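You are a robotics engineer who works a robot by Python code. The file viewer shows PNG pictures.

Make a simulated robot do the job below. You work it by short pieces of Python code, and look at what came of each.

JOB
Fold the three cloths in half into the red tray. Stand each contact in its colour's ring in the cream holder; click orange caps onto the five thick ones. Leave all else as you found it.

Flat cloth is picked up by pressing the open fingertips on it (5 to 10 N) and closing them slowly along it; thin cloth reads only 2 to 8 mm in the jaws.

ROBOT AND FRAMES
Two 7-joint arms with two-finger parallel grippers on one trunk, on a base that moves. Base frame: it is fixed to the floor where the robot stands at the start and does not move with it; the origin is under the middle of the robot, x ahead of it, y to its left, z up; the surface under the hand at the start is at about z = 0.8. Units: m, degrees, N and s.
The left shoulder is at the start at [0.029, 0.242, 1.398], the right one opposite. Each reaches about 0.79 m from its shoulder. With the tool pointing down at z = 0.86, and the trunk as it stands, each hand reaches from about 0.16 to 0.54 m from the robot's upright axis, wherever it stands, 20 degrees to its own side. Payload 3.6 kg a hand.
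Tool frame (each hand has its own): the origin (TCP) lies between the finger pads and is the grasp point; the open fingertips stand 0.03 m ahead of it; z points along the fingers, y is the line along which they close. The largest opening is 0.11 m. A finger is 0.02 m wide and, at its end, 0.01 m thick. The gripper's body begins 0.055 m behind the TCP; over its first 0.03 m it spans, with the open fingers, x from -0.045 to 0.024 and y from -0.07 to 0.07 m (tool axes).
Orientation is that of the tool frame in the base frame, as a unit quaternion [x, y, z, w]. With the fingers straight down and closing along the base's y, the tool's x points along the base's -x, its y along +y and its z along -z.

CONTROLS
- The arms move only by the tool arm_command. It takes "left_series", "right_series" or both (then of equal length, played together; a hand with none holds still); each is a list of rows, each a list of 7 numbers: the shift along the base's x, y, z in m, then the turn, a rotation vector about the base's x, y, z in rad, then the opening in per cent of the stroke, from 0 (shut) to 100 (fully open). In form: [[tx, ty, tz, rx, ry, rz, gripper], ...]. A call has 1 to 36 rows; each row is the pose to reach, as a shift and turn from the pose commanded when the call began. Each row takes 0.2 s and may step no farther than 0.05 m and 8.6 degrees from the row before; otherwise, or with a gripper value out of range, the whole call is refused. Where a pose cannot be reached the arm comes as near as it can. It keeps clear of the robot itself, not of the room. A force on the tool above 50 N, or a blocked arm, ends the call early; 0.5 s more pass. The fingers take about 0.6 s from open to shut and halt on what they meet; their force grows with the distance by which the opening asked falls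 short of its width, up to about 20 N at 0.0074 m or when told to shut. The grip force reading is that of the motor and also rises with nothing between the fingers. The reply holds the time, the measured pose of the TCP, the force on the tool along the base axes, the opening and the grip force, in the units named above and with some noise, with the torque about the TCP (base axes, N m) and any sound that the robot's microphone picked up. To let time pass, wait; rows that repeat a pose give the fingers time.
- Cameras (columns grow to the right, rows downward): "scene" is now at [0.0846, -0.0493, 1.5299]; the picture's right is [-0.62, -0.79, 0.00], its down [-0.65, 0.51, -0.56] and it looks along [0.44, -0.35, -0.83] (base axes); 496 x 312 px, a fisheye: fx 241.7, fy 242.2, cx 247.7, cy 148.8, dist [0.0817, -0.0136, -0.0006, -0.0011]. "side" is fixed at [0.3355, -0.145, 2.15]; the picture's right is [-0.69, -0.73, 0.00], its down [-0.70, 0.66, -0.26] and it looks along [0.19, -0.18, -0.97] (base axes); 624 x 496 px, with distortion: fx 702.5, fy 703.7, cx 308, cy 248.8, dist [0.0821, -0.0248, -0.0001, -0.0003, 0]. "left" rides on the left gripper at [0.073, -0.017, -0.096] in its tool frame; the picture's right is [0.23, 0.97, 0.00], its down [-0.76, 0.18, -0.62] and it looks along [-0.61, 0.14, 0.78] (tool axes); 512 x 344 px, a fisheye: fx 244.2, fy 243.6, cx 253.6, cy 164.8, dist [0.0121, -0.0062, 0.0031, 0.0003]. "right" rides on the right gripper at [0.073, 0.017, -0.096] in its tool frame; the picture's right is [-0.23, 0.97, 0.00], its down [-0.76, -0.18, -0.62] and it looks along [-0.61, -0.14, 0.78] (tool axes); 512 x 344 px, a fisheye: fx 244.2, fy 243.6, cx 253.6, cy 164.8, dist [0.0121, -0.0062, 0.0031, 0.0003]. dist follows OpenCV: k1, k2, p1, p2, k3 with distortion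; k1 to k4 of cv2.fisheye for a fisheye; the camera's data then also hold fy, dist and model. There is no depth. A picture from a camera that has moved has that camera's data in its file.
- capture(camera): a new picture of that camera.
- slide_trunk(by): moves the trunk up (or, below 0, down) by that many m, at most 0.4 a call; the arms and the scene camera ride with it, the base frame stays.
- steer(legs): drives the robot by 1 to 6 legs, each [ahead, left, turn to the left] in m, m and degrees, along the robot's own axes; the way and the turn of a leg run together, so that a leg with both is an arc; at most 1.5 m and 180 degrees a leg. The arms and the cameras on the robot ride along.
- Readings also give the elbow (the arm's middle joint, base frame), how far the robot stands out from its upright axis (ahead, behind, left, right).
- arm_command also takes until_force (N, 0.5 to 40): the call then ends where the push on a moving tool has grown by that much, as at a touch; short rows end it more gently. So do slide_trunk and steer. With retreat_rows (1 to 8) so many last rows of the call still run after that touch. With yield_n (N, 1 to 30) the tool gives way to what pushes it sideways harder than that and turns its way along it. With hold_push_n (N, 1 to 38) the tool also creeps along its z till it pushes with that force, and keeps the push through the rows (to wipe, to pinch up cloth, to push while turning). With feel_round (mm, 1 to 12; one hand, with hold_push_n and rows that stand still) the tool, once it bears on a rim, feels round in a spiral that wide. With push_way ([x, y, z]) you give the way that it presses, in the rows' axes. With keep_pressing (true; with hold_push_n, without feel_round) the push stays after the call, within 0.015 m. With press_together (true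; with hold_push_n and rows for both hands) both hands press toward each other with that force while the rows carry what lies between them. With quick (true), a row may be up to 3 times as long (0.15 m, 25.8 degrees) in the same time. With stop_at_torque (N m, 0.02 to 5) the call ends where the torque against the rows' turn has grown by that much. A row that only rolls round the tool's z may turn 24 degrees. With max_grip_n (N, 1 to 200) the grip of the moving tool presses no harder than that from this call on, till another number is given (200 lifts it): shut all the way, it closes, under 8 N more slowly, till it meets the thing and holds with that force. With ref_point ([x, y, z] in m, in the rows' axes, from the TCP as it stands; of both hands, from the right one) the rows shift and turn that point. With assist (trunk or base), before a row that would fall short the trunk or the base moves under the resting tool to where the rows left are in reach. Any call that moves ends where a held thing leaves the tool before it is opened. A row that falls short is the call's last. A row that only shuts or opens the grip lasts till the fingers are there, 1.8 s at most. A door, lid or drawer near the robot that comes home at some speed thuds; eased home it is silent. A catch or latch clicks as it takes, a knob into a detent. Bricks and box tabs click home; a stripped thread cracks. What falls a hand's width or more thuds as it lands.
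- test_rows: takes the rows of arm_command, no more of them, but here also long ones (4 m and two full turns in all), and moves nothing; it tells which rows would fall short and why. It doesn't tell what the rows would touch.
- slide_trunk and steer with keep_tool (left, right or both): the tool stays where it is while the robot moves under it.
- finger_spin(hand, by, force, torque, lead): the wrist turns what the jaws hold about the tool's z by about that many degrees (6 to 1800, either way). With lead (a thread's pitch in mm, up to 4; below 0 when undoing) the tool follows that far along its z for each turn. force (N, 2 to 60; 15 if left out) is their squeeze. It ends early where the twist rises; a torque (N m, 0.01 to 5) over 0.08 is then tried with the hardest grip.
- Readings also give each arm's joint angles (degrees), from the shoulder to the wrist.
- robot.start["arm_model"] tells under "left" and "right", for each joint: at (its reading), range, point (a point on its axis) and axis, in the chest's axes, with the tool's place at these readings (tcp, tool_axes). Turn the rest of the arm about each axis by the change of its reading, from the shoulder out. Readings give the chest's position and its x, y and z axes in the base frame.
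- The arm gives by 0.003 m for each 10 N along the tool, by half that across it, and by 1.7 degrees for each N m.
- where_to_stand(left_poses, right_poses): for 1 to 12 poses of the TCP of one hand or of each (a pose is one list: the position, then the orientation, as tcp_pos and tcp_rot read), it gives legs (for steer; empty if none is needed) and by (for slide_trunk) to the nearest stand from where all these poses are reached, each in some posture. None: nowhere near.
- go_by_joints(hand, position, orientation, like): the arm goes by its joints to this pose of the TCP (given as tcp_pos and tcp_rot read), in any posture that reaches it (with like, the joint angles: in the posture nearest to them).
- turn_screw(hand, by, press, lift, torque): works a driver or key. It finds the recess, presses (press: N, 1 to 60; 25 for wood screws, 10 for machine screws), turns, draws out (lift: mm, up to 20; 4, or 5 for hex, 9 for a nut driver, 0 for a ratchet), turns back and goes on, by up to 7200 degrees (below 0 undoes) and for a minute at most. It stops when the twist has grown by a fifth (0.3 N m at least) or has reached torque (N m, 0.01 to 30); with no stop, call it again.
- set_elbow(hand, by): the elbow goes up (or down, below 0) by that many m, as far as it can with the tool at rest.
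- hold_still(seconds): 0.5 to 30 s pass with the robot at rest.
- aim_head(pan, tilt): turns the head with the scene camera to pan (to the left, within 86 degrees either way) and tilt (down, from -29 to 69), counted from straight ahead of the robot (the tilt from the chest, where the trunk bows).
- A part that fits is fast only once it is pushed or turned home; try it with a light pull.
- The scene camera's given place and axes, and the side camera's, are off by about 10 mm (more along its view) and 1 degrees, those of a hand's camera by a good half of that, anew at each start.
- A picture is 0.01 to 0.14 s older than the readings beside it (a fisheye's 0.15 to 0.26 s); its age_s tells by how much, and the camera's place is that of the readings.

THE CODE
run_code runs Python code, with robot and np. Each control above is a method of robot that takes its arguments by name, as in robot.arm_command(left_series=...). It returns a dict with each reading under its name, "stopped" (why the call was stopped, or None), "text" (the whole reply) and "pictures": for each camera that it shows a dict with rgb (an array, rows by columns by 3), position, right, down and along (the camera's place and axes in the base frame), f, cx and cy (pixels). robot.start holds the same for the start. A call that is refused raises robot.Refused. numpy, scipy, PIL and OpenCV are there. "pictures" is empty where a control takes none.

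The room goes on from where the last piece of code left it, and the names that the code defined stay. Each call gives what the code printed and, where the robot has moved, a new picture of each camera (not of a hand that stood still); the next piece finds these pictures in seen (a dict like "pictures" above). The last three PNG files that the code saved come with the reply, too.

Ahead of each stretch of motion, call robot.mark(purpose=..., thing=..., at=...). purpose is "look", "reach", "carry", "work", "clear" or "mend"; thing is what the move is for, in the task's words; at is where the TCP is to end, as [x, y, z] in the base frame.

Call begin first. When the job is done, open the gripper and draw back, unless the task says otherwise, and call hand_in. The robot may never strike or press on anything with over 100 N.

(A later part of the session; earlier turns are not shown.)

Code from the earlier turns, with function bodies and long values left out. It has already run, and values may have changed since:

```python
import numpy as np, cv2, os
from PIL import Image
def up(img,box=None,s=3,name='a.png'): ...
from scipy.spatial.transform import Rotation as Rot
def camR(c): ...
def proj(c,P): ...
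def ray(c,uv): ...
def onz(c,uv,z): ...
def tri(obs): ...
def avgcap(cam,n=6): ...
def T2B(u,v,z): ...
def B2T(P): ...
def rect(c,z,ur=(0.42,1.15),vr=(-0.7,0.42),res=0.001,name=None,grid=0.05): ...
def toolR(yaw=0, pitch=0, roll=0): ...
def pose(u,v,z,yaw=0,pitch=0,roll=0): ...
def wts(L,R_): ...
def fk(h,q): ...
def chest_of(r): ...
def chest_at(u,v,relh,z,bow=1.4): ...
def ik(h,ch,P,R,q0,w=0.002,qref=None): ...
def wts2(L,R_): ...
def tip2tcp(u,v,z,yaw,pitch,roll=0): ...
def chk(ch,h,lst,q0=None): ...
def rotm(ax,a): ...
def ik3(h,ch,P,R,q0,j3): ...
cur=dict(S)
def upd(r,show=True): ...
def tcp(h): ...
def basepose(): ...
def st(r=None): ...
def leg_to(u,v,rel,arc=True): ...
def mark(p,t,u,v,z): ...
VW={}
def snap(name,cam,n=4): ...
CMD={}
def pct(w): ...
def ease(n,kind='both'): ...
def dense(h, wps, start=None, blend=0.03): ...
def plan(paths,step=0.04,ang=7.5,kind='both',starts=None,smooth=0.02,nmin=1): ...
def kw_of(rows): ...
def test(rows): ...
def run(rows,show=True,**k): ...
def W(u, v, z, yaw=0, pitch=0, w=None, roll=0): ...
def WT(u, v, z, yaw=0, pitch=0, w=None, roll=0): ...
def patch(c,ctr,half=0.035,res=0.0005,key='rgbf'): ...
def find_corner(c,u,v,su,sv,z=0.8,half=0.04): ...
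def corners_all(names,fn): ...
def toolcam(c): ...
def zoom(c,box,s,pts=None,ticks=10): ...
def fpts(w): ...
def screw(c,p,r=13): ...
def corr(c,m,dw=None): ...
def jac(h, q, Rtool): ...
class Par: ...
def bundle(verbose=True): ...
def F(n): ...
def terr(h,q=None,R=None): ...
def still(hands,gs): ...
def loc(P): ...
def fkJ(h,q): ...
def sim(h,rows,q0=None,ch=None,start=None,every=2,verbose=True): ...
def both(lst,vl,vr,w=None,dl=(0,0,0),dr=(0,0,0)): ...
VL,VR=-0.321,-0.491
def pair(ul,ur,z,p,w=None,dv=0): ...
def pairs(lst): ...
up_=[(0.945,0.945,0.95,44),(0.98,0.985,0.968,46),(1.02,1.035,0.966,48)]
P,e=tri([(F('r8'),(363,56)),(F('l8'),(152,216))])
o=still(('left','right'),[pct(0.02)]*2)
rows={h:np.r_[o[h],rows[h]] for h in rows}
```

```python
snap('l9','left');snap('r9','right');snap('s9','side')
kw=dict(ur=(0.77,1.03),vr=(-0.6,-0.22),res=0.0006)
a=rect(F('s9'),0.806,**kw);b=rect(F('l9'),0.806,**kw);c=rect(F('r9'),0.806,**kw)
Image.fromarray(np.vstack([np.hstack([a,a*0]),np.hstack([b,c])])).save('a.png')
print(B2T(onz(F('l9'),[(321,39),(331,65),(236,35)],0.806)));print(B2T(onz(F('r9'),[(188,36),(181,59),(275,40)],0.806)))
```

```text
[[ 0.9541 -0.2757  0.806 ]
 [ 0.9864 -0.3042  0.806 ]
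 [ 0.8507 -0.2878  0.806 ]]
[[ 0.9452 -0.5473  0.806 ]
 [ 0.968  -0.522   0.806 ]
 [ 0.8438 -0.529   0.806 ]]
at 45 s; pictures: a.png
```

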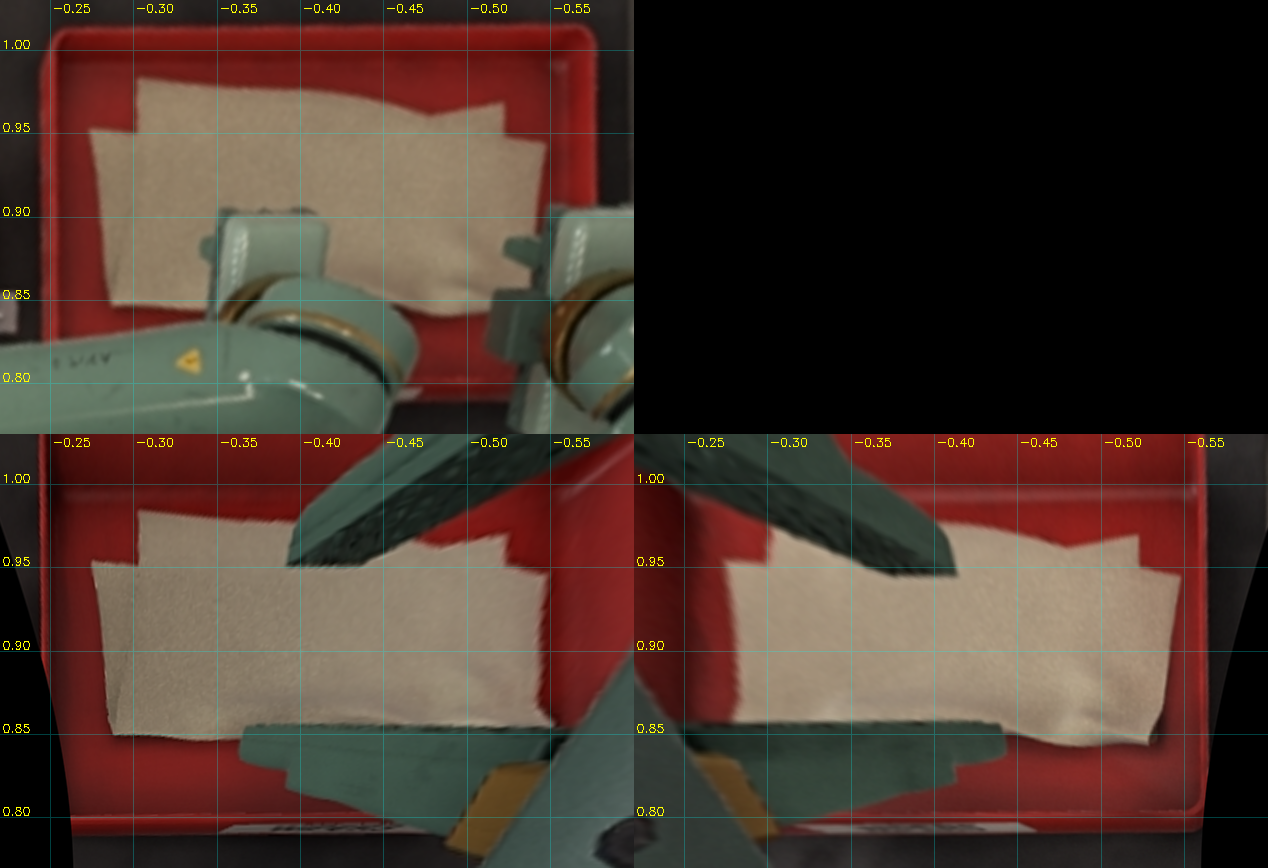

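```python
def WY(u,v,z,yaw,pitch,w=None,tip=True):  # pitch about the tool's own closing line, then yaw
    R=Rot.from_euler('z',yaw,degrees=True).as_matrix()@toolR(0,pitch)
    return (T2B(u,v,z)-(0.03*R[:,2] if tip else 0),R,None if w is None else pct(w))
rows=plan({'right':[WT(0.89,-0.445,0.89,25,24,0.10),WY(0.934,-0.420,0.85,-9.35,22,0.11),WY(0.934,-0.420,0.817,-9.35,22,0.11)],
           'left':[WT(0.69,-0.12,0.90,-90,10,0.05),WT(0.625,-0.06,0.88,-90,2,0.05),WT(0.612,-0.05,0.86,-90,0,0.05)]},step=0.035,ang=7.5)
ok=test(rows);sim('right',rows['right'],every=3);sim('left',rows['left'],every=4)
if ok:
    mark('mend','cream cloth',0.923,-0.42,0.84)
    run(rows)
```

```text
test 17 rows: every row is in reach
   right 0 [ 0.811 -0.488  0.932] [ 23.  -7.   0. 100. 144. 109.  47.] elbow [ 0.458 -0.429  0.983] err 0.0
   right 3 [ 0.829 -0.477  0.928] [ 27. -13.   4.  95. 138. 107.  60.] elbow [ 0.477 -0.403  0.995] err 0.0
   right 6 [ 0.852 -0.462  0.923] [ 31. -19.   8.  87. 133. 104.  80.] elbow [ 0.502 -0.377  1.015] err 0.0
   right 9 [ 0.878 -0.445  0.916] [ 37. -19.   8.  77. 134. 101. 109.] elbow [ 0.524 -0.382  1.031] err 0.0
   right 12 [ 0.907 -0.428  0.892] [ 42. -19.   7.  62. 135.  91. 141.] elbow [ 0.546 -0.386  1.05 ] err 0.0
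   right 15 [ 0.923 -0.418  0.861] [ 48. -19.   9.  46. 136.  79. 162.] elbow [ 0.565 -0.391  1.07 ] err 0.0
   right 16 [ 0.923 -0.418  0.845] [ 49. -18.  10.  41. 137.  75. 165.] elbow [ 0.568 -0.395  1.073] err 0.0
   left 0 [ 0.799 -0.31   0.931] [  54.    3.  -73.   87.   59. -118.   32.] elbow [ 0.663 -0.025  1.071] err 0.0
   left 4 [ 0.757 -0.24   0.93 ] [  49.   15.  -69.  105.   71. -130.   39.] elbow [0.654 0.042 1.051] err 0.0
   left 8 [ 0.7   -0.145  0.93 ] [  43.   32.  -66.  125.   86. -133.   45.] elbow [0.632 0.137 1.055] err 0.0
   left 12 [ 0.646 -0.082  0.917] [  35.   45.  -64.  135.   88. -127.   42.] elbow [0.597 0.203 1.066] err 0.0
   left 16 [ 0.612 -0.05   0.89 ] [  27.   51.  -62.  137.   82. -119.   34.] elbow [0.564 0.235 1.07 ] err 0.0
  * left joints allow a turn about the tool's z of : [210.0, -140.0]
  * right joints allow a turn about the tool's z of : [10.0, -350.0]
t 49.3 base [  0.326  -0.196 -12.1  ] chest [ 0.357 -0.199  1.269] bow 4.8 out [0.65, 0.32, 0.54, 0.31]
  left tcp [ 0.6119 -0.05    0.8902] z [-0.001 -0.002 -1.   ] x [-0.002  1.    -0.002] w 0.0483 gf 0.1 F [-0.3  0.2  0.2] 
      elbow [0.567 0.236 1.074] q [27.9, 51.3, -63.6, 136.7, 81.9, -117.6, 34.7]
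  right tcp [ 0.9228 -0.4186  0.8457] z [ 0.366 -0.06  -0.929] x [-0.916  0.15  -0.371] w 0.1096 gf 0.0 F [0.4 0.3 0.3] 
      elbow [ 0.568 -0.395  1.073] q [48.8, -18.3, 9.6, 41.6, 137.1, 75.1, 164.4]
at 49 s; pictures: scene, right, left, side
```

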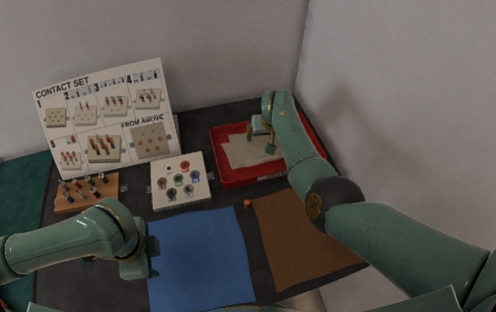

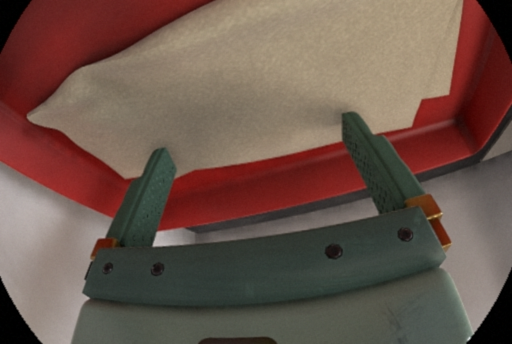

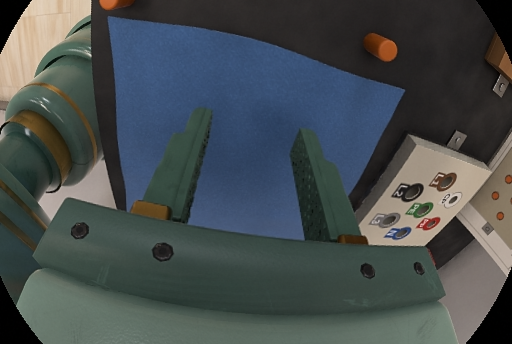

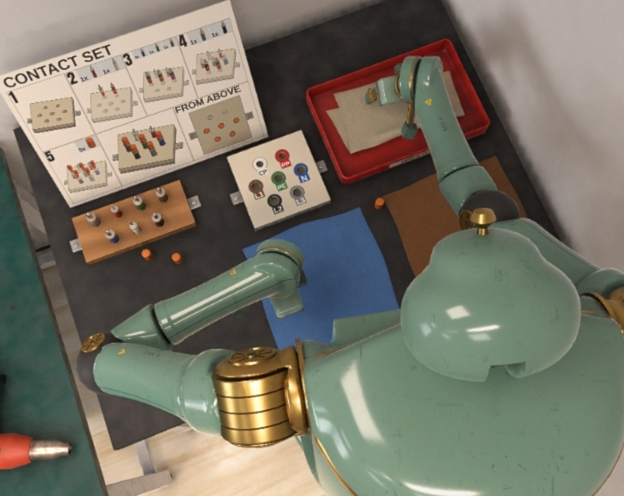

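```python
snap('l10','left')
T0=np.array(cur['right_wrist_torque']);F0=np.array(cur['right_ft_force'])
r=run({'right':np.array([[0,0,-0.002*i,0,0,0,100] for i in range(1,8)],float)},until_force=2.5)
print(B2T(cur['right_wrist_torque']),B2T(T0))
```

```text
STOPPED: stopped in row 6 (right hand): the force on the tool changed by as much as was asked; the commanded pose now lies on the row's line, as far along as the tool got
  * right joints allow a turn about the tool's z of : [10.0, -350.0]
  * stopped in row 6 (right hand) : the force on the tool changed by as much as was asked; the commanded pose now lies on the row's line, as far along as the tool got
t 51.0 base [  0.326  -0.196 -12.1  ] chest [ 0.357 -0.199  1.269] bow 4.8 out [0.65, 0.32, 0.54, 0.31]
  left tcp [ 0.6118 -0.0501  0.8904] z [-0.001 -0.002 -1.   ] x [-0.002  1.    -0.002] w 0.0483 gf 0.0 F [-0.   0.5  0. ] 
      elbow [0.567 0.236 1.074] q [27.9, 51.2, -63.6, 136.7, 82.0, -117.7, 34.7]
  right tcp [ 0.9229 -0.4179  0.838 ] z [ 0.366 -0.06  -0.929] x [-0.917  0.148 -0.371] w 0.1096 gf 0.1 F [0.1 0.  2. ] 
      elbow [ 0.57  -0.397  1.075] q [49.5, -18.1, 10.3, 38.9, 137.5, 72.5, 165.6]
[ 0.0055  0.0669 -0.02  ] [-0.0428  0.0798 -0.02  ]
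at 51 s; pictures: scene, right, side
```

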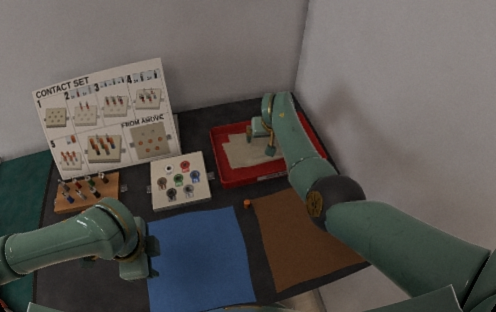

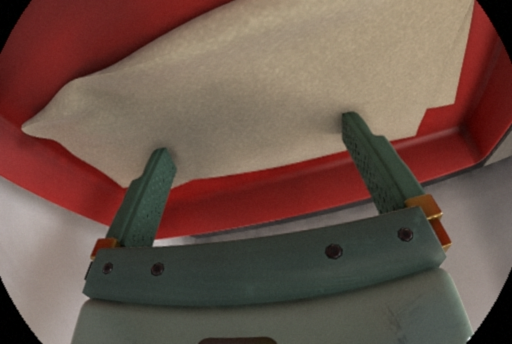

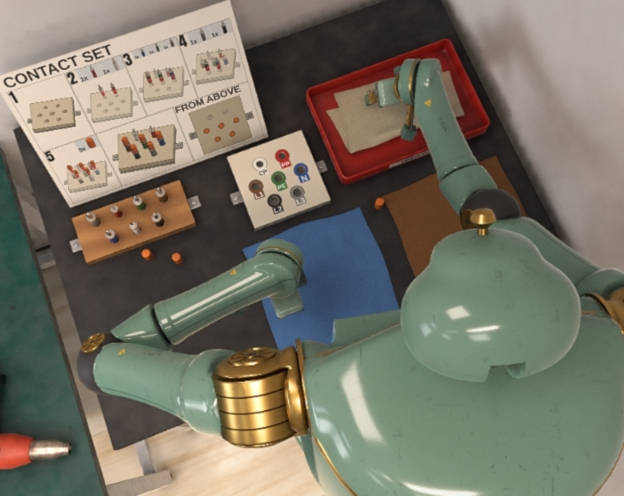

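```python
def drag(h,d,ang,n,ref,**k):
    rows=np.array([list(T2B(d[0],d[1],0)*f)+[0,0,np.radians(ang)*f,CMD[h]] for f in np.linspace(0,1,n+1)[1:]])
    return run({h:rows},ref_point=[float(x) for x in ref],**k)
P,R=tcp('right');ref=0.03*R[:,2]+0.01*R[:,0]
r=drag('right',(-0.002,0.009),6.3,6,ref,hold_push_n=3,push_way=[0,0,-1])
snap('s11','side',3);snap('sc11','scene',3);snap('r11','right',2)
a=rect(F('s11'),0.806,**kw);b=rect(F('sc11'),0.806,**kw);c=rect(F('r11'),0.806,**kw)
Image.fromarray(np.vstack([np.hstack([a,rect(F('s9'),0.806,**kw)]),np.hstack([b,c])])).save('a.png')
```

```text
* right joints allow a turn about the tool's z of : [20.0, -340.0]
t 52.5 base [  0.326  -0.196 -12.1  ] chest [ 0.357 -0.198  1.269] bow 4.8 out [0.65, 0.32, 0.54, 0.31]
  left tcp [ 0.6119 -0.05    0.8904] z [-0.002  0.001 -1.   ] x [-0.002  1.     0.001] w 0.0483 gf 0.0 F [ 0.1  0.5 -0.1] 
      elbow [0.567 0.236 1.074] q [27.9, 51.2, -63.6, 136.7, 82.0, -117.7, 34.7]
  right tcp [ 0.92   -0.4102  0.838 ] z [ 0.373 -0.018 -0.928] x [-0.926  0.05  -0.374] w 0.1096 gf 0.0 F [ 0.2 -0.3  2.5] 
      elbow [ 0.565 -0.394  1.069] q [47.9, -18.5, 10.2, 41.7, 139.8, 73.6, 157.6]
at 52 s; pictures: scene, right, side, a.png
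```

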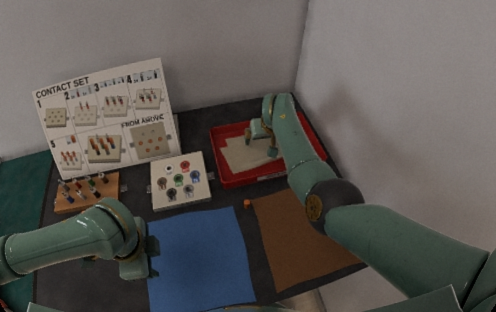

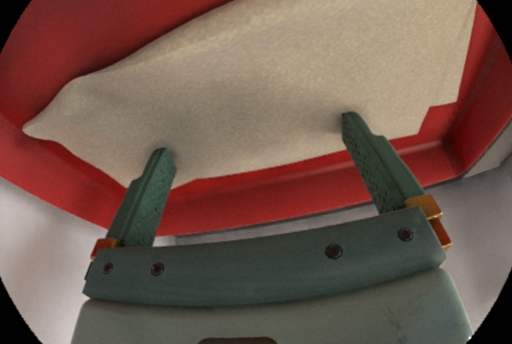

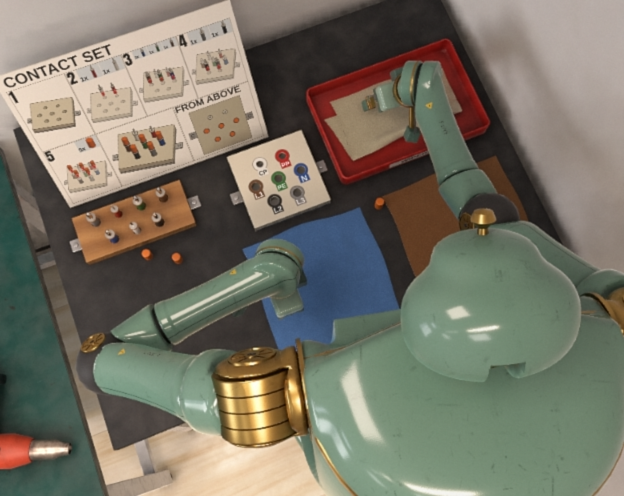

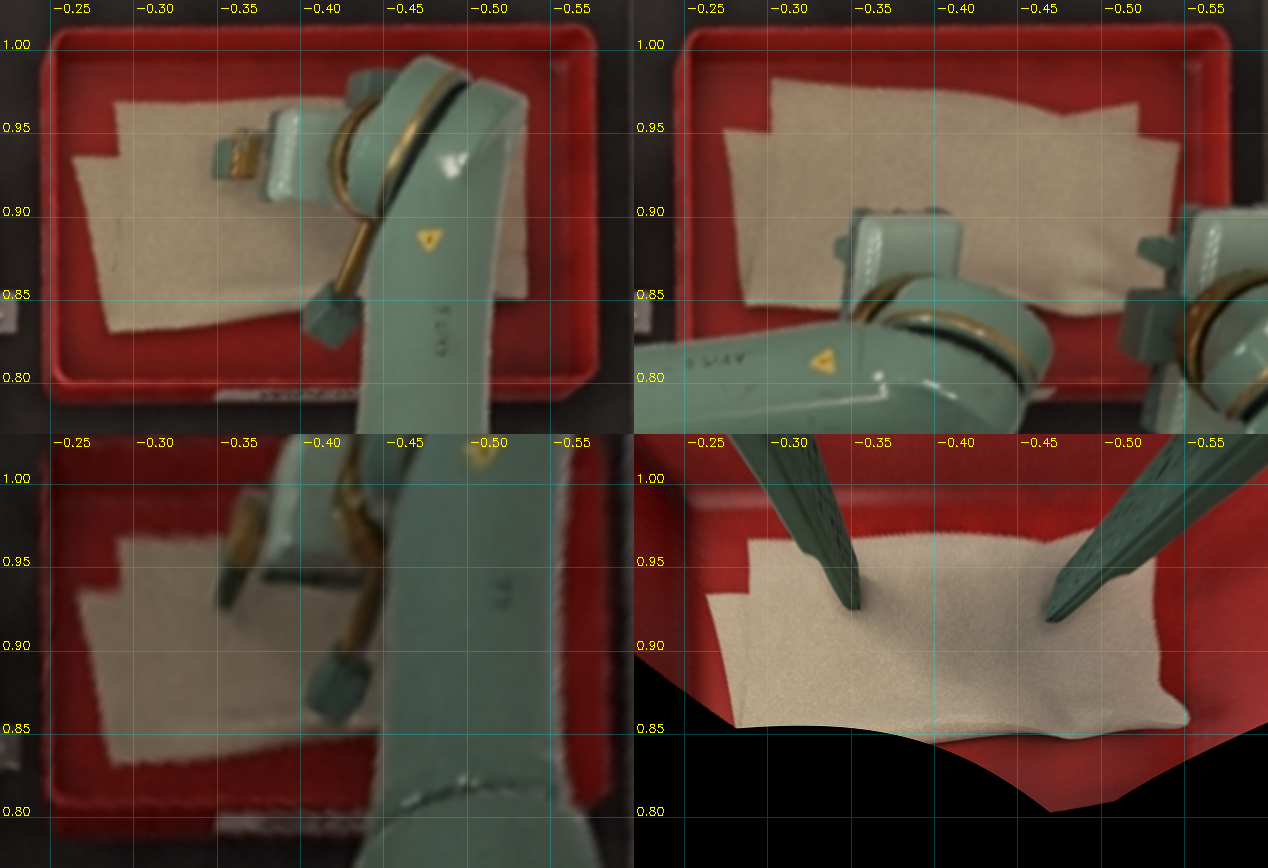

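```python
mark('mend','cream cloth',0.95,-0.318,0.84)
run({'right':np.array([[0,0,0.006,0,0,0,100],[0,0,0.016,0,0,0,85],[0,0,0.026,0,0,0,60],[0,0,0.032,0,0,0,pct(0.042)]],float)},show=False)
r=upd(robot.steer(legs=[[0.0,0.0,8.0]]))
snap('s12','side',3);snap('sc12','scene',3);snap('r12','right',3)
a=rect(F('s12'),0.806,**kw);b=rect(F('sc12'),0.806,**kw);c=rect(F('r12'),0.806,**kw)
Image.fromarray(np.vstack([np.hstack([a,rect(F('s11'),0.806,**kw)]),np.hstack([b,c])])).save('a.png')
```

```text
t 54.8 base [ 0.328 -0.198 -3.5  ] chest [ 0.358 -0.194  1.269] bow 4.9 out [0.65, 0.31, 0.54, 0.31]
  left tcp [ 0.5891 -0.0111  0.8905] z [-0.002  0.001 -1.   ] x [-0.144  0.99   0.001] w 0.0483 gf 0.0 F [-0.1  0.5  0. ] 
      elbow [0.504 0.266 1.074] q [27.9, 51.3, -63.6, 136.8, 81.9, -117.6, 34.7]
  right tcp [ 0.9457 -0.3235  0.8692] z [ 0.372  0.033 -0.928] x [-0.924 -0.083 -0.373] w 0.0426 gf 0.0 F [0.1 0.1 0. ] 
      elbow [ 0.586 -0.351  1.067] q [46.9, -19.6, 9.0, 49.6, 137.1, 82.1, 153.3]
at 55 s; pictures: scene, right, left, side, a.png
```

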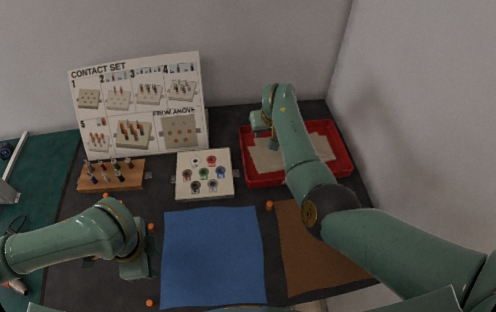

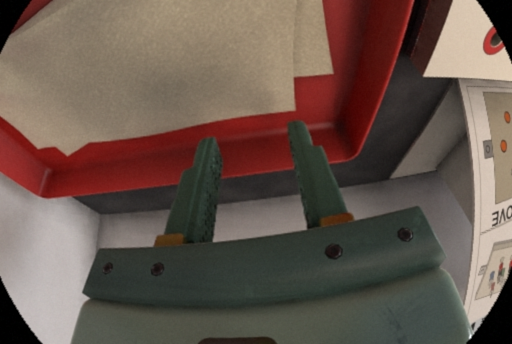

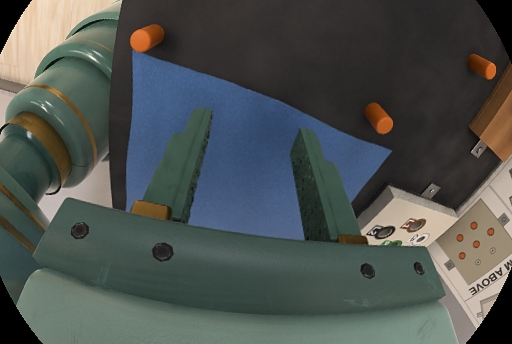

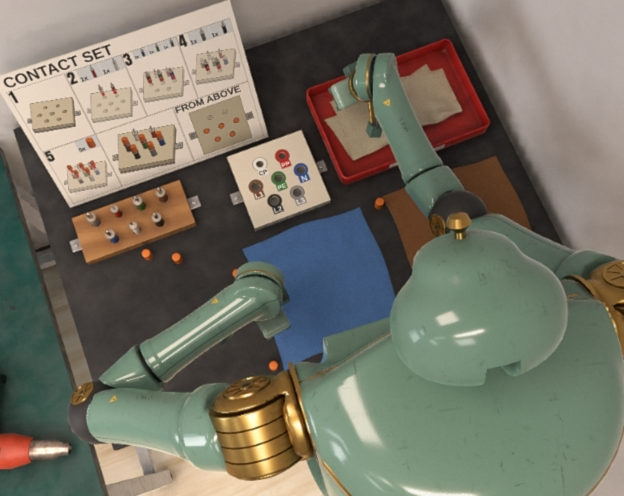

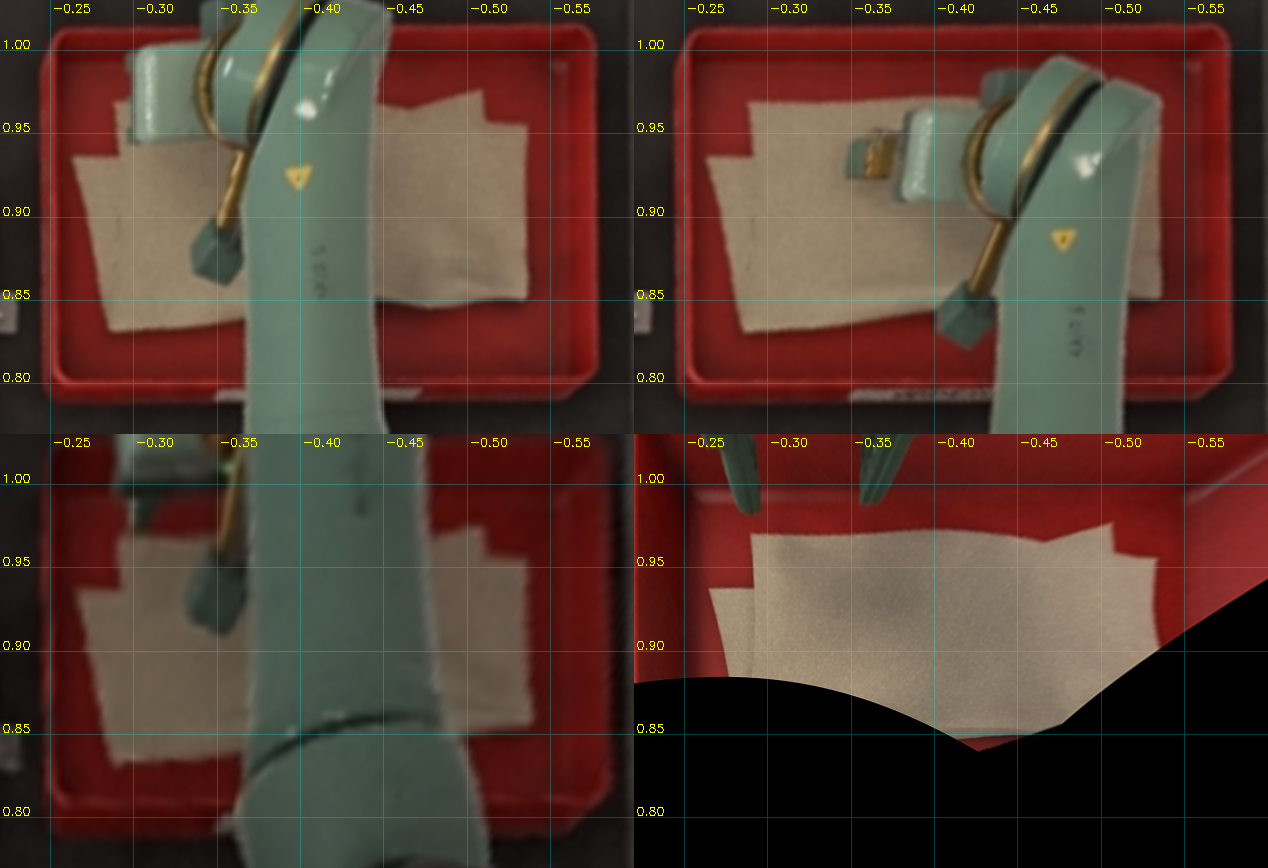

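```python
e,ea=terr('right');print(e,ea)
for pit in (18,20,22,25,28):
    rows=plan({'right':[WY(0.960-e[0],-0.324-e[1],0.8125,3,pit)]},step=0.012,ang=3)
    t2=plan({'right':[WY(0.960-e[0],-0.324-e[1],0.803,3,pit)]},step=0.012,ang=3)
    if test(t2) and pit>=20: break
print(pit);sim('right',t2['right'],every=10)
run(rows)
r=run(still(('right',),[pct(0.042)]*4),hold_push_n=6,push_way=[0,0,-1]);print(B2T(cur['right_wrist_torque']))
```

```text
[-0.0008 -0.0009 -0.0009] [ 0.2333  0.2755 -0.0312]
test 4 rows: every row is in reach
test 4 rows: every row is in reach
20
   right 0 [ 0.947 -0.324  0.862] [ 48. -19.  10.  47. 137.  80. 155.] elbow [ 0.59  -0.353  1.07 ] err 0.0
   right 3 [ 0.951 -0.324  0.831] [ 53. -18.  12.  31. 139.  69. 164.] elbow [ 0.61  -0.364  1.091] err 0.0
  * right joints allow a turn about the tool's z of : [10.0, -340.0]
t 56.4 base [ 0.328 -0.198 -3.5  ] chest [ 0.358 -0.194  1.269] bow 4.8 out [0.66, 0.31, 0.54, 0.31]
  left tcp [ 0.5892 -0.011   0.8904] z [-0.003 -0.001 -1.   ] x [-0.144  0.99  -0.   ] w 0.0483 gf 0.0 F [-0.3  0.5  0. ] 
      elbow [0.504 0.265 1.074] q [27.9, 51.2, -63.6, 136.8, 82.0, -117.7, 34.7]
  right tcp [ 0.951  -0.3226  0.8408] z [ 0.342  0.022 -0.939] x [-0.938 -0.052 -0.343] w 0.0426 gf 0.0 F [0.3 0.2 0.1] 
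      elbow [ 0.606 -0.36   1.087] q [52.4, -18.3, 12.1, 34.6, 137.9, 72.7, 161.4]
  * left_mean force : [0.0, 0.49, 0.12]
  * right_mean force : [-0.23, 0.31, 4.3]
  * right joints allow a turn about the tool's z of : [10.0, -340.0]
t 57.6 base [ 0.328 -0.198 -3.5  ] chest [ 0.357 -0.194  1.269] bow 4.8 out [0.65, 0.31, 0.54, 0.31]
  left tcp [ 0.5886 -0.0108  0.8904] z [ 0.001 -0.003 -1.   ] x [-0.144  0.99  -0.003] w 0.0483 gf 0.0 F [-0.2  0.5  0.2] 
      elbow [0.504 0.265 1.074] q [27.9, 51.2, -63.6, 136.7, 81.9, -117.6, 34.7]
  right tcp [ 0.9513 -0.3223  0.8375] z [ 0.348  0.014 -0.938] x [-0.936 -0.047 -0.348] w 0.0416 gf 0.1 F [-0.9  0.5  7.2] 
      elbow [ 0.607 -0.36   1.089] q [52.8, -18.3, 12.4, 33.0, 137.6, 71.0, 163.1]
[-0.1041  0.0444 -0.03  ]
at 58 s; pictures: scene, right, side
```

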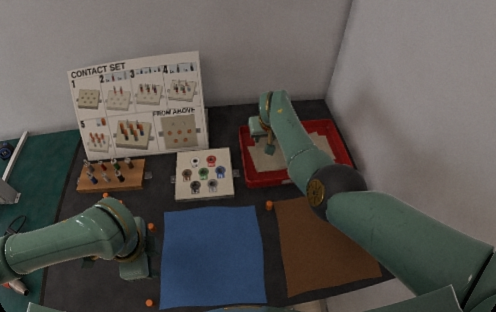

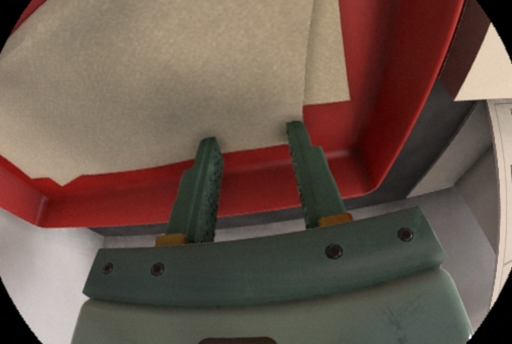

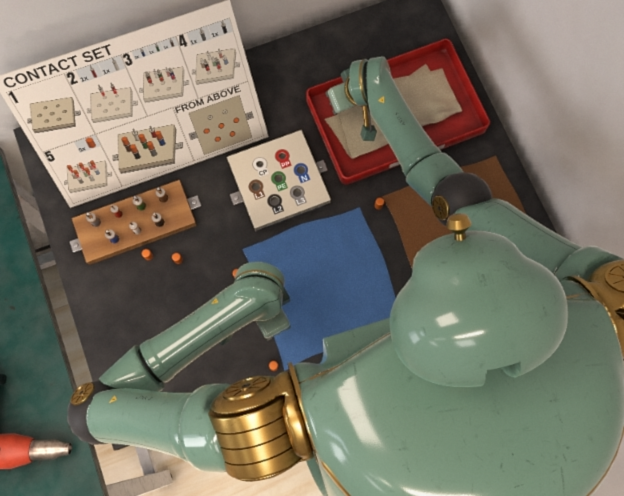

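```python
g=pct(0.042)
r=run(still(('right',),list(np.linspace(g,0,6)[1:])+[0,0,0]),hold_push_n=6,push_way=[0,0,-1])
def look_tray(n,hand='right'):
    snap('s%d'%n,'side',3);snap('sc%d'%n,'scene',3);snap('h%d'%n,hand,2)
    a=rect(F('s%d'%n),0.806,**kw);b=rect(F('sc%d'%n),0.806,**kw);c=rect(F('h%d'%n),0.806,**kw)
    Image.fromarray(np.vstack([np.hstack([a,a*0]),np.hstack([b,c])])).save('a.png')
look_tray(13)
```

```text
* left_mean force : [0.06, 0.52, 0.18]
  * right_mean force : [0.3, 0.1, 6.01]
  * right joints allow a turn about the tool's z of : [10.0, -340.0]
t 60.4 base [ 0.328 -0.198 -3.5  ] chest [ 0.357 -0.194  1.268] bow 4.8 out [0.66, 0.31, 0.54, 0.31]
  left tcp [ 0.5889 -0.0108  0.8904] z [-0.001 -0.002 -1.   ] x [-0.144  0.99  -0.002] w 0.0483 gf 0.0 F [-0.1  0.4  0.1] 
      elbow [0.504 0.265 1.074] q [27.9, 51.2, -63.6, 136.7, 82.0, -117.7, 34.7]
  right tcp [ 0.9512 -0.3222  0.8374] z [ 0.339  0.017 -0.941] x [-0.939 -0.053 -0.34 ] w 0.0026 gf 19.7 F [0.2 0.8 6.2] 
      elbow [ 0.609 -0.361  1.09 ] q [53.2, -18.2, 12.7, 32.5, 137.6, 71.3, 162.4]
at 60 s; pictures: scene, right, side, a.png
```

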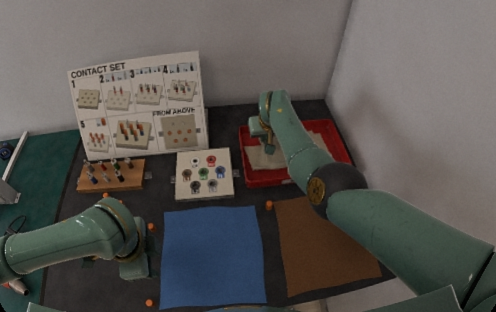

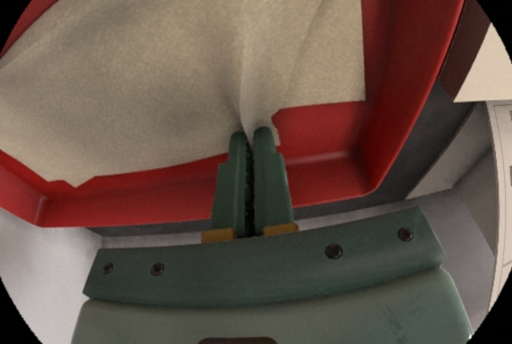

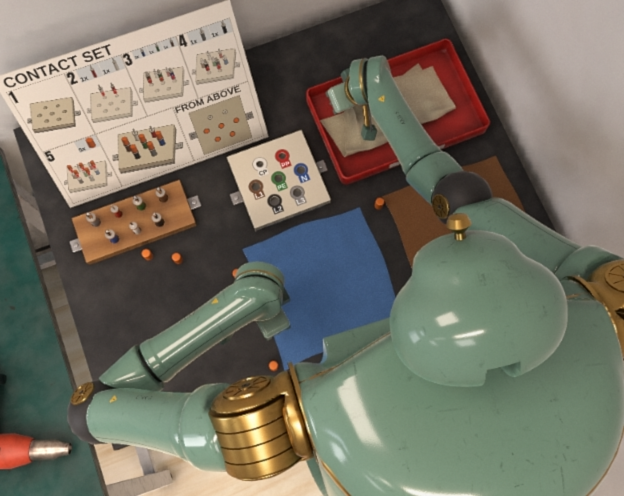

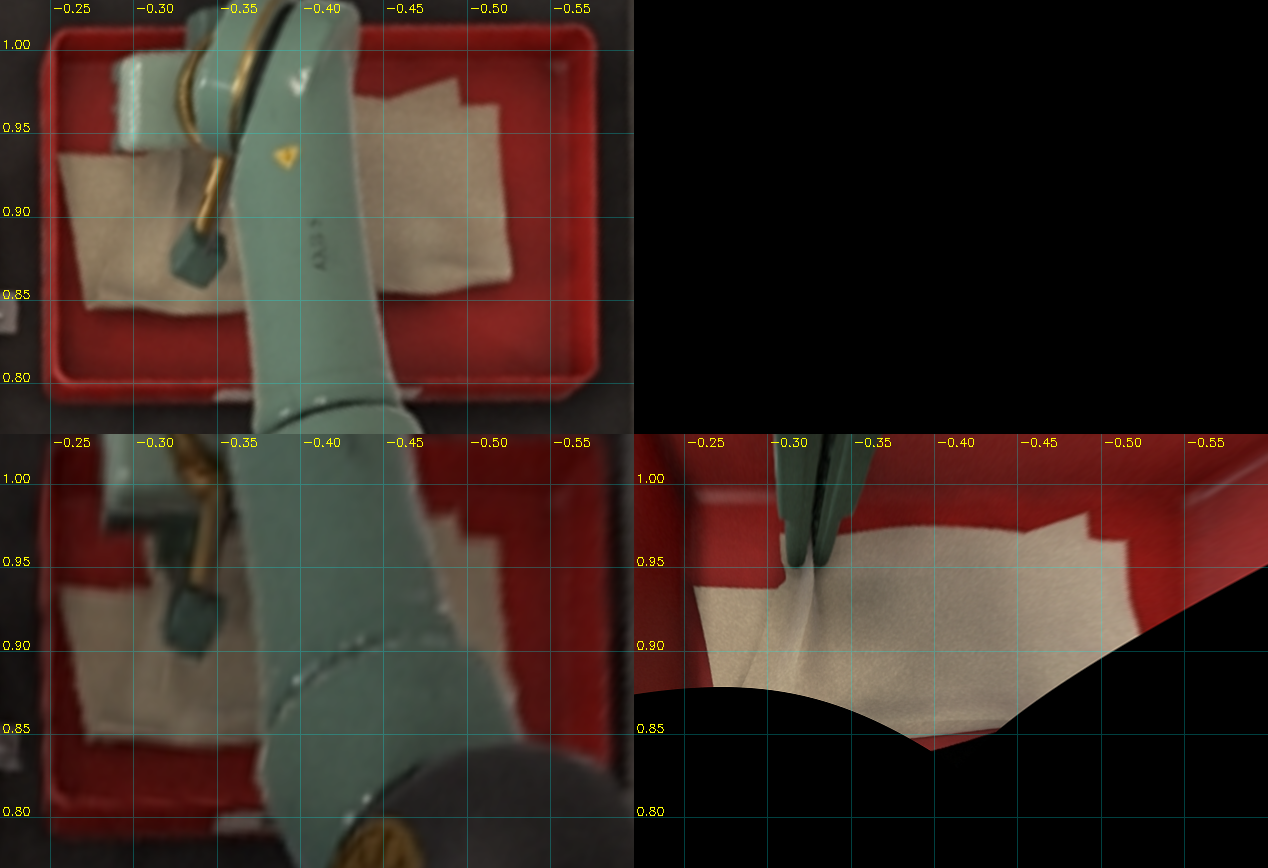

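```python
def shift(h,d,n=None,rot=None,g=None,step=0.01,**k):
    d=np.array(d,float);n=n or max(2,int(np.ceil(np.linalg.norm(d)/step)))
    rv=np.zeros(3) if rot is None else np.radians(T2B(*rot))
    gs=np.linspace(CMD[h],CMD[h] if g is None else pct(g),n+1)[1:]
    rows=np.array([list(T2B(*d)*f)+list(rv*f)+[gg] for f,gg in zip(ease(n),gs)])
    return run({h:rows},**k)
run(plan({'right':[WY(0.955,-0.320,0.825,3,20),WY(0.932,-0.300,0.838,3,20)]},step=0.008))
look_tray(14)
```

```text
* right joints allow a turn about the tool's z of : [0.0, -340.0]
t 62.4 base [ 0.328 -0.198 -3.5  ] chest [ 0.358 -0.194  1.268] bow 4.9 out [0.62, 0.31, 0.54, 0.31]
  left tcp [ 0.5892 -0.011   0.8906] z [-0.001 -0.002 -1.   ] x [-0.144  0.99  -0.002] w 0.0483 gf 0.0 F [-0.1  0.4 -0.1] 
      elbow [0.504 0.265 1.074] q [28.0, 51.3, -63.6, 136.9, 82.1, -117.8, 34.9]
  right tcp [ 0.9211 -0.3012  0.8639] z [ 0.34   0.021 -0.94 ] x [-0.939 -0.04  -0.341] w 0.0026 gf 20.2 F [0.2 0.3 0.1] 
      elbow [ 0.57  -0.348  1.05 ] q [42.3, -19.1, 0.0, 55.2, 137.7, 88.4, 158.7]
at 63 s; pictures: scene, right, side, a.png
```

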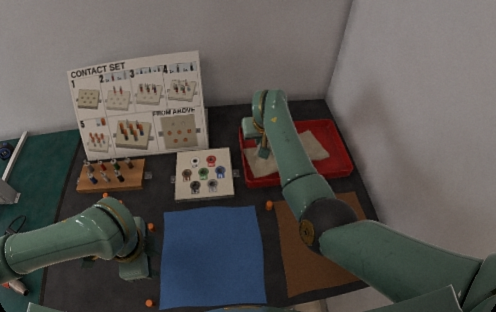

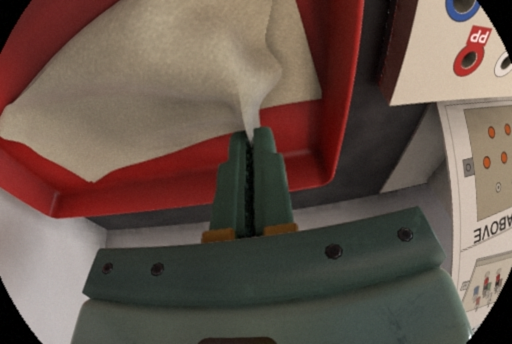

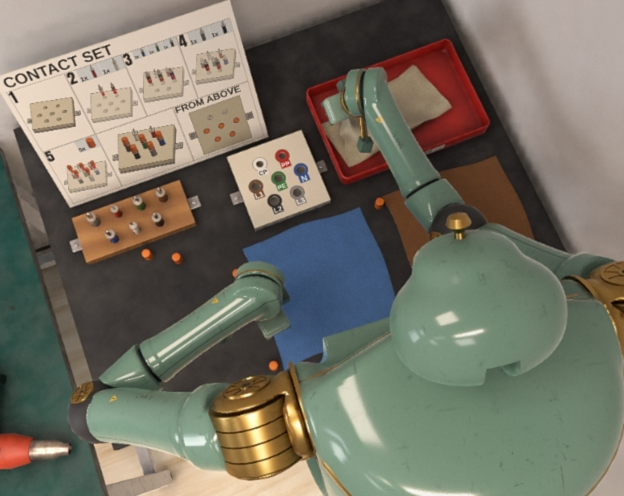

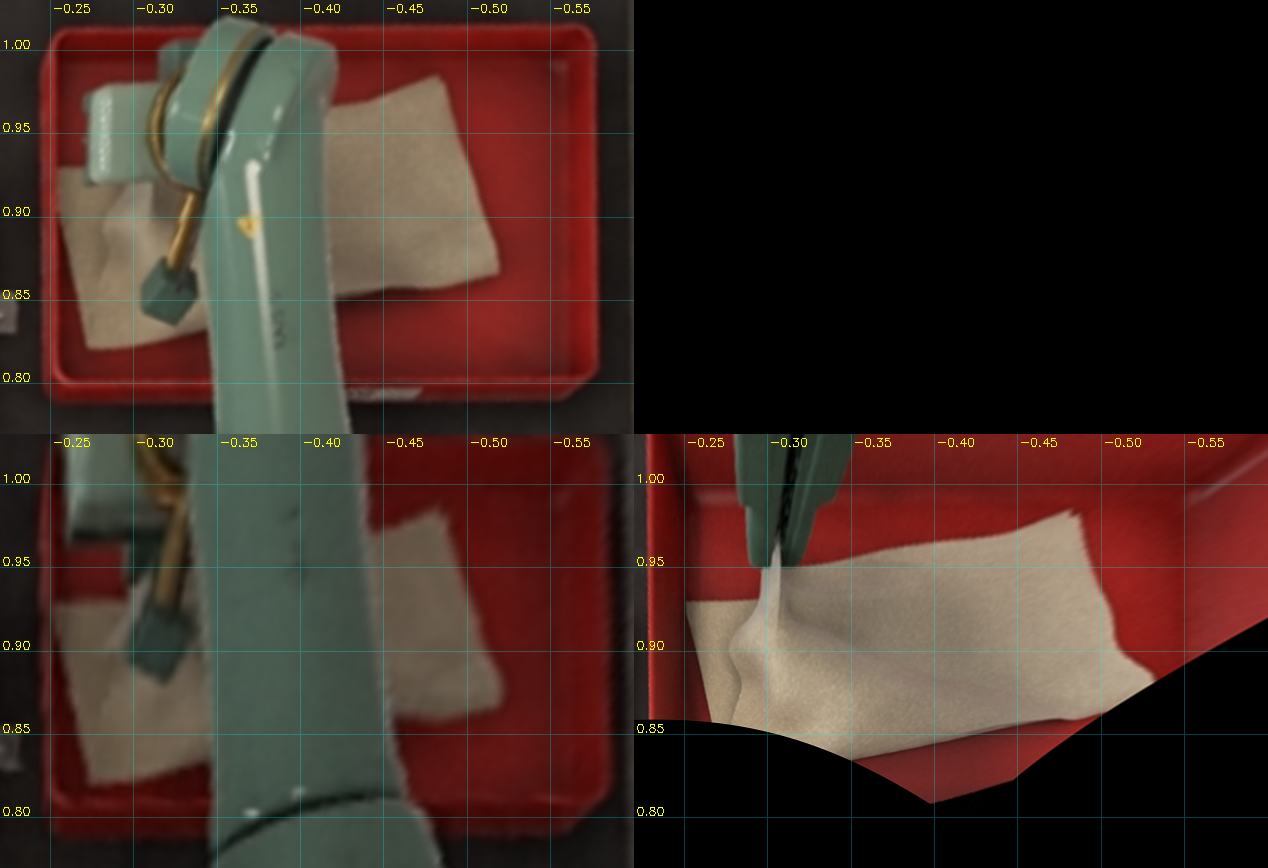

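```python
Image.fromarray(zoom(VW['h14'],(190,0,370,190),6)).save('a.png')
Image.fromarray(np.hstack([zoom(VW['s14'],(310,85,380,175),8),zoom(VW['sc14'],(235,115,305,205),8)])).save('b.png')
```

```text
at 63 s; pictures: a.png, b.png
```

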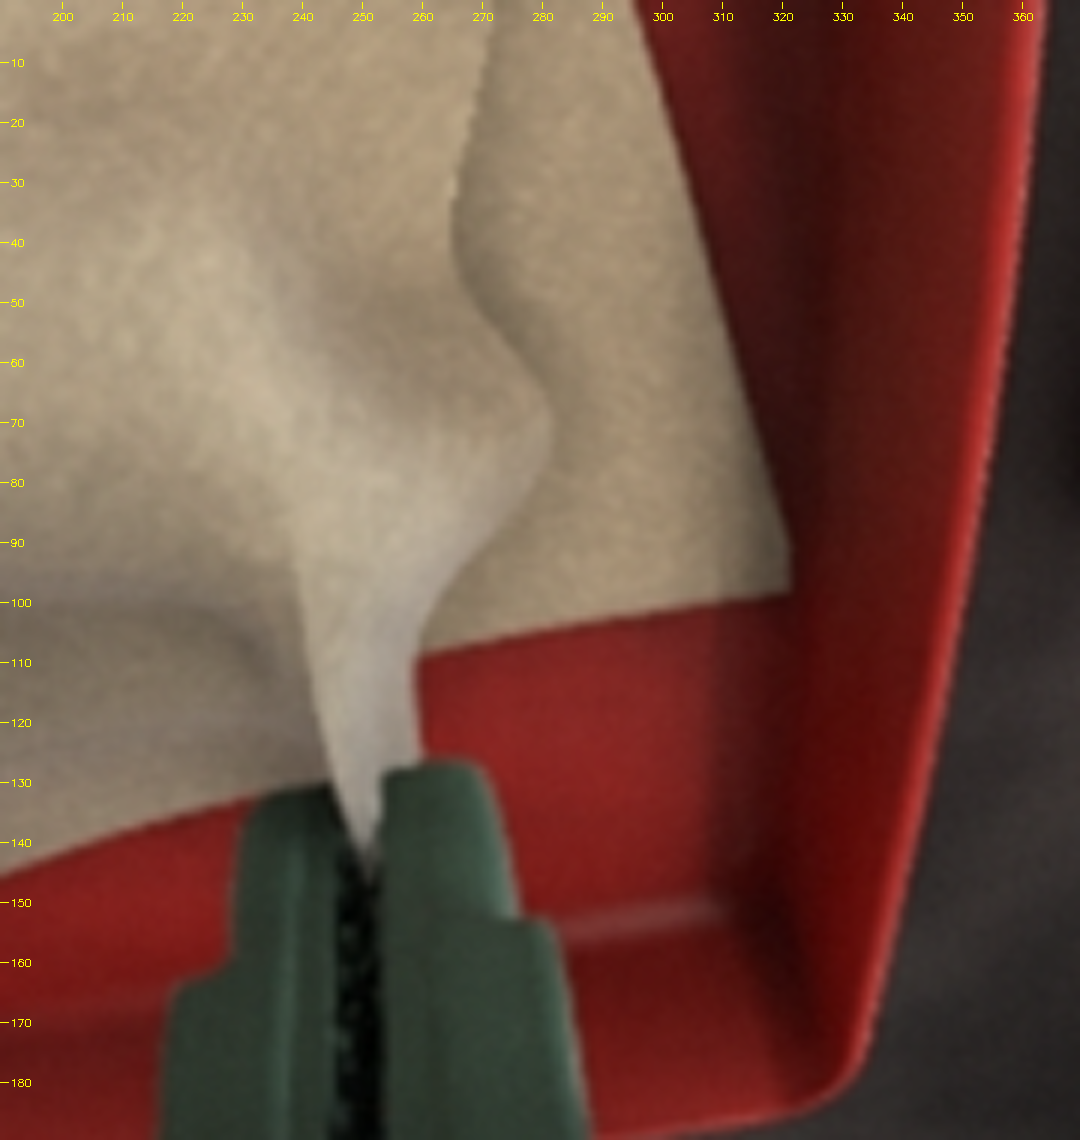

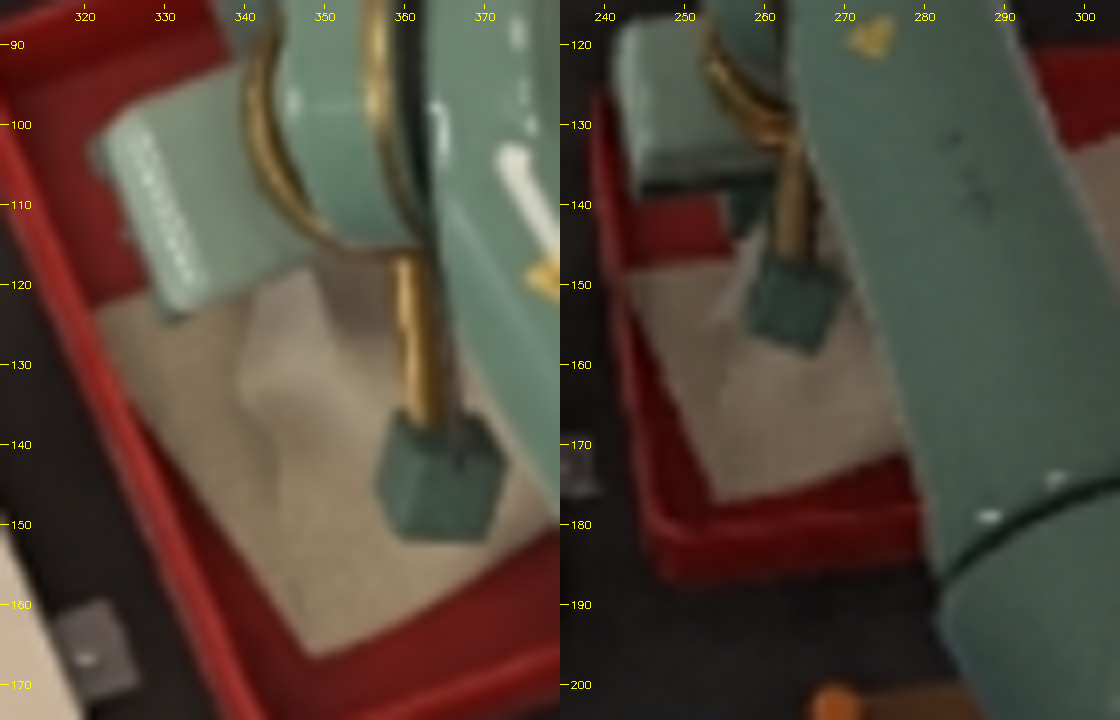

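```python
run(plan({'right':[WY(0.930,-0.294,0.826,5,20),WY(0.929,-0.298,0.818,5,20),WY(0.929,-0.306,0.8125,5,20)]},step=0.005,smooth=0.003))
look_tray(15)
Image.fromarray(zoom(VW['h15'],(190,0,370,190),6)).save('b.png')
```

```text
* right joints allow a turn about the tool's z of : [0.0, -340.0]
t 64.2 base [ 0.328 -0.198 -3.5  ] chest [ 0.358 -0.194  1.268] bow 4.9 out [0.62, 0.31, 0.54, 0.31]
  left tcp [ 0.5891 -0.0111  0.8904] z [-0.001 -0.002 -1.   ] x [-0.144  0.99  -0.002] w 0.0483 gf 0.0 F [-0.3  0.1  0. ] 
      elbow [0.505 0.266 1.073] q [28.0, 51.3, -63.6, 136.9, 82.1, -117.8, 34.9]
  right tcp [ 0.9185 -0.307   0.8399] z [ 0.341  0.029 -0.939] x [-0.936 -0.081 -0.343] w 0.0026 gf 20.1 F [0.2 0.6 0.2] 
      elbow [ 0.568 -0.352  1.047] q [41.6, -18.6, 1.6, 52.2, 139.8, 83.0, 157.5]
at 64 s; pictures: scene, right, side, a.png, b.png
```

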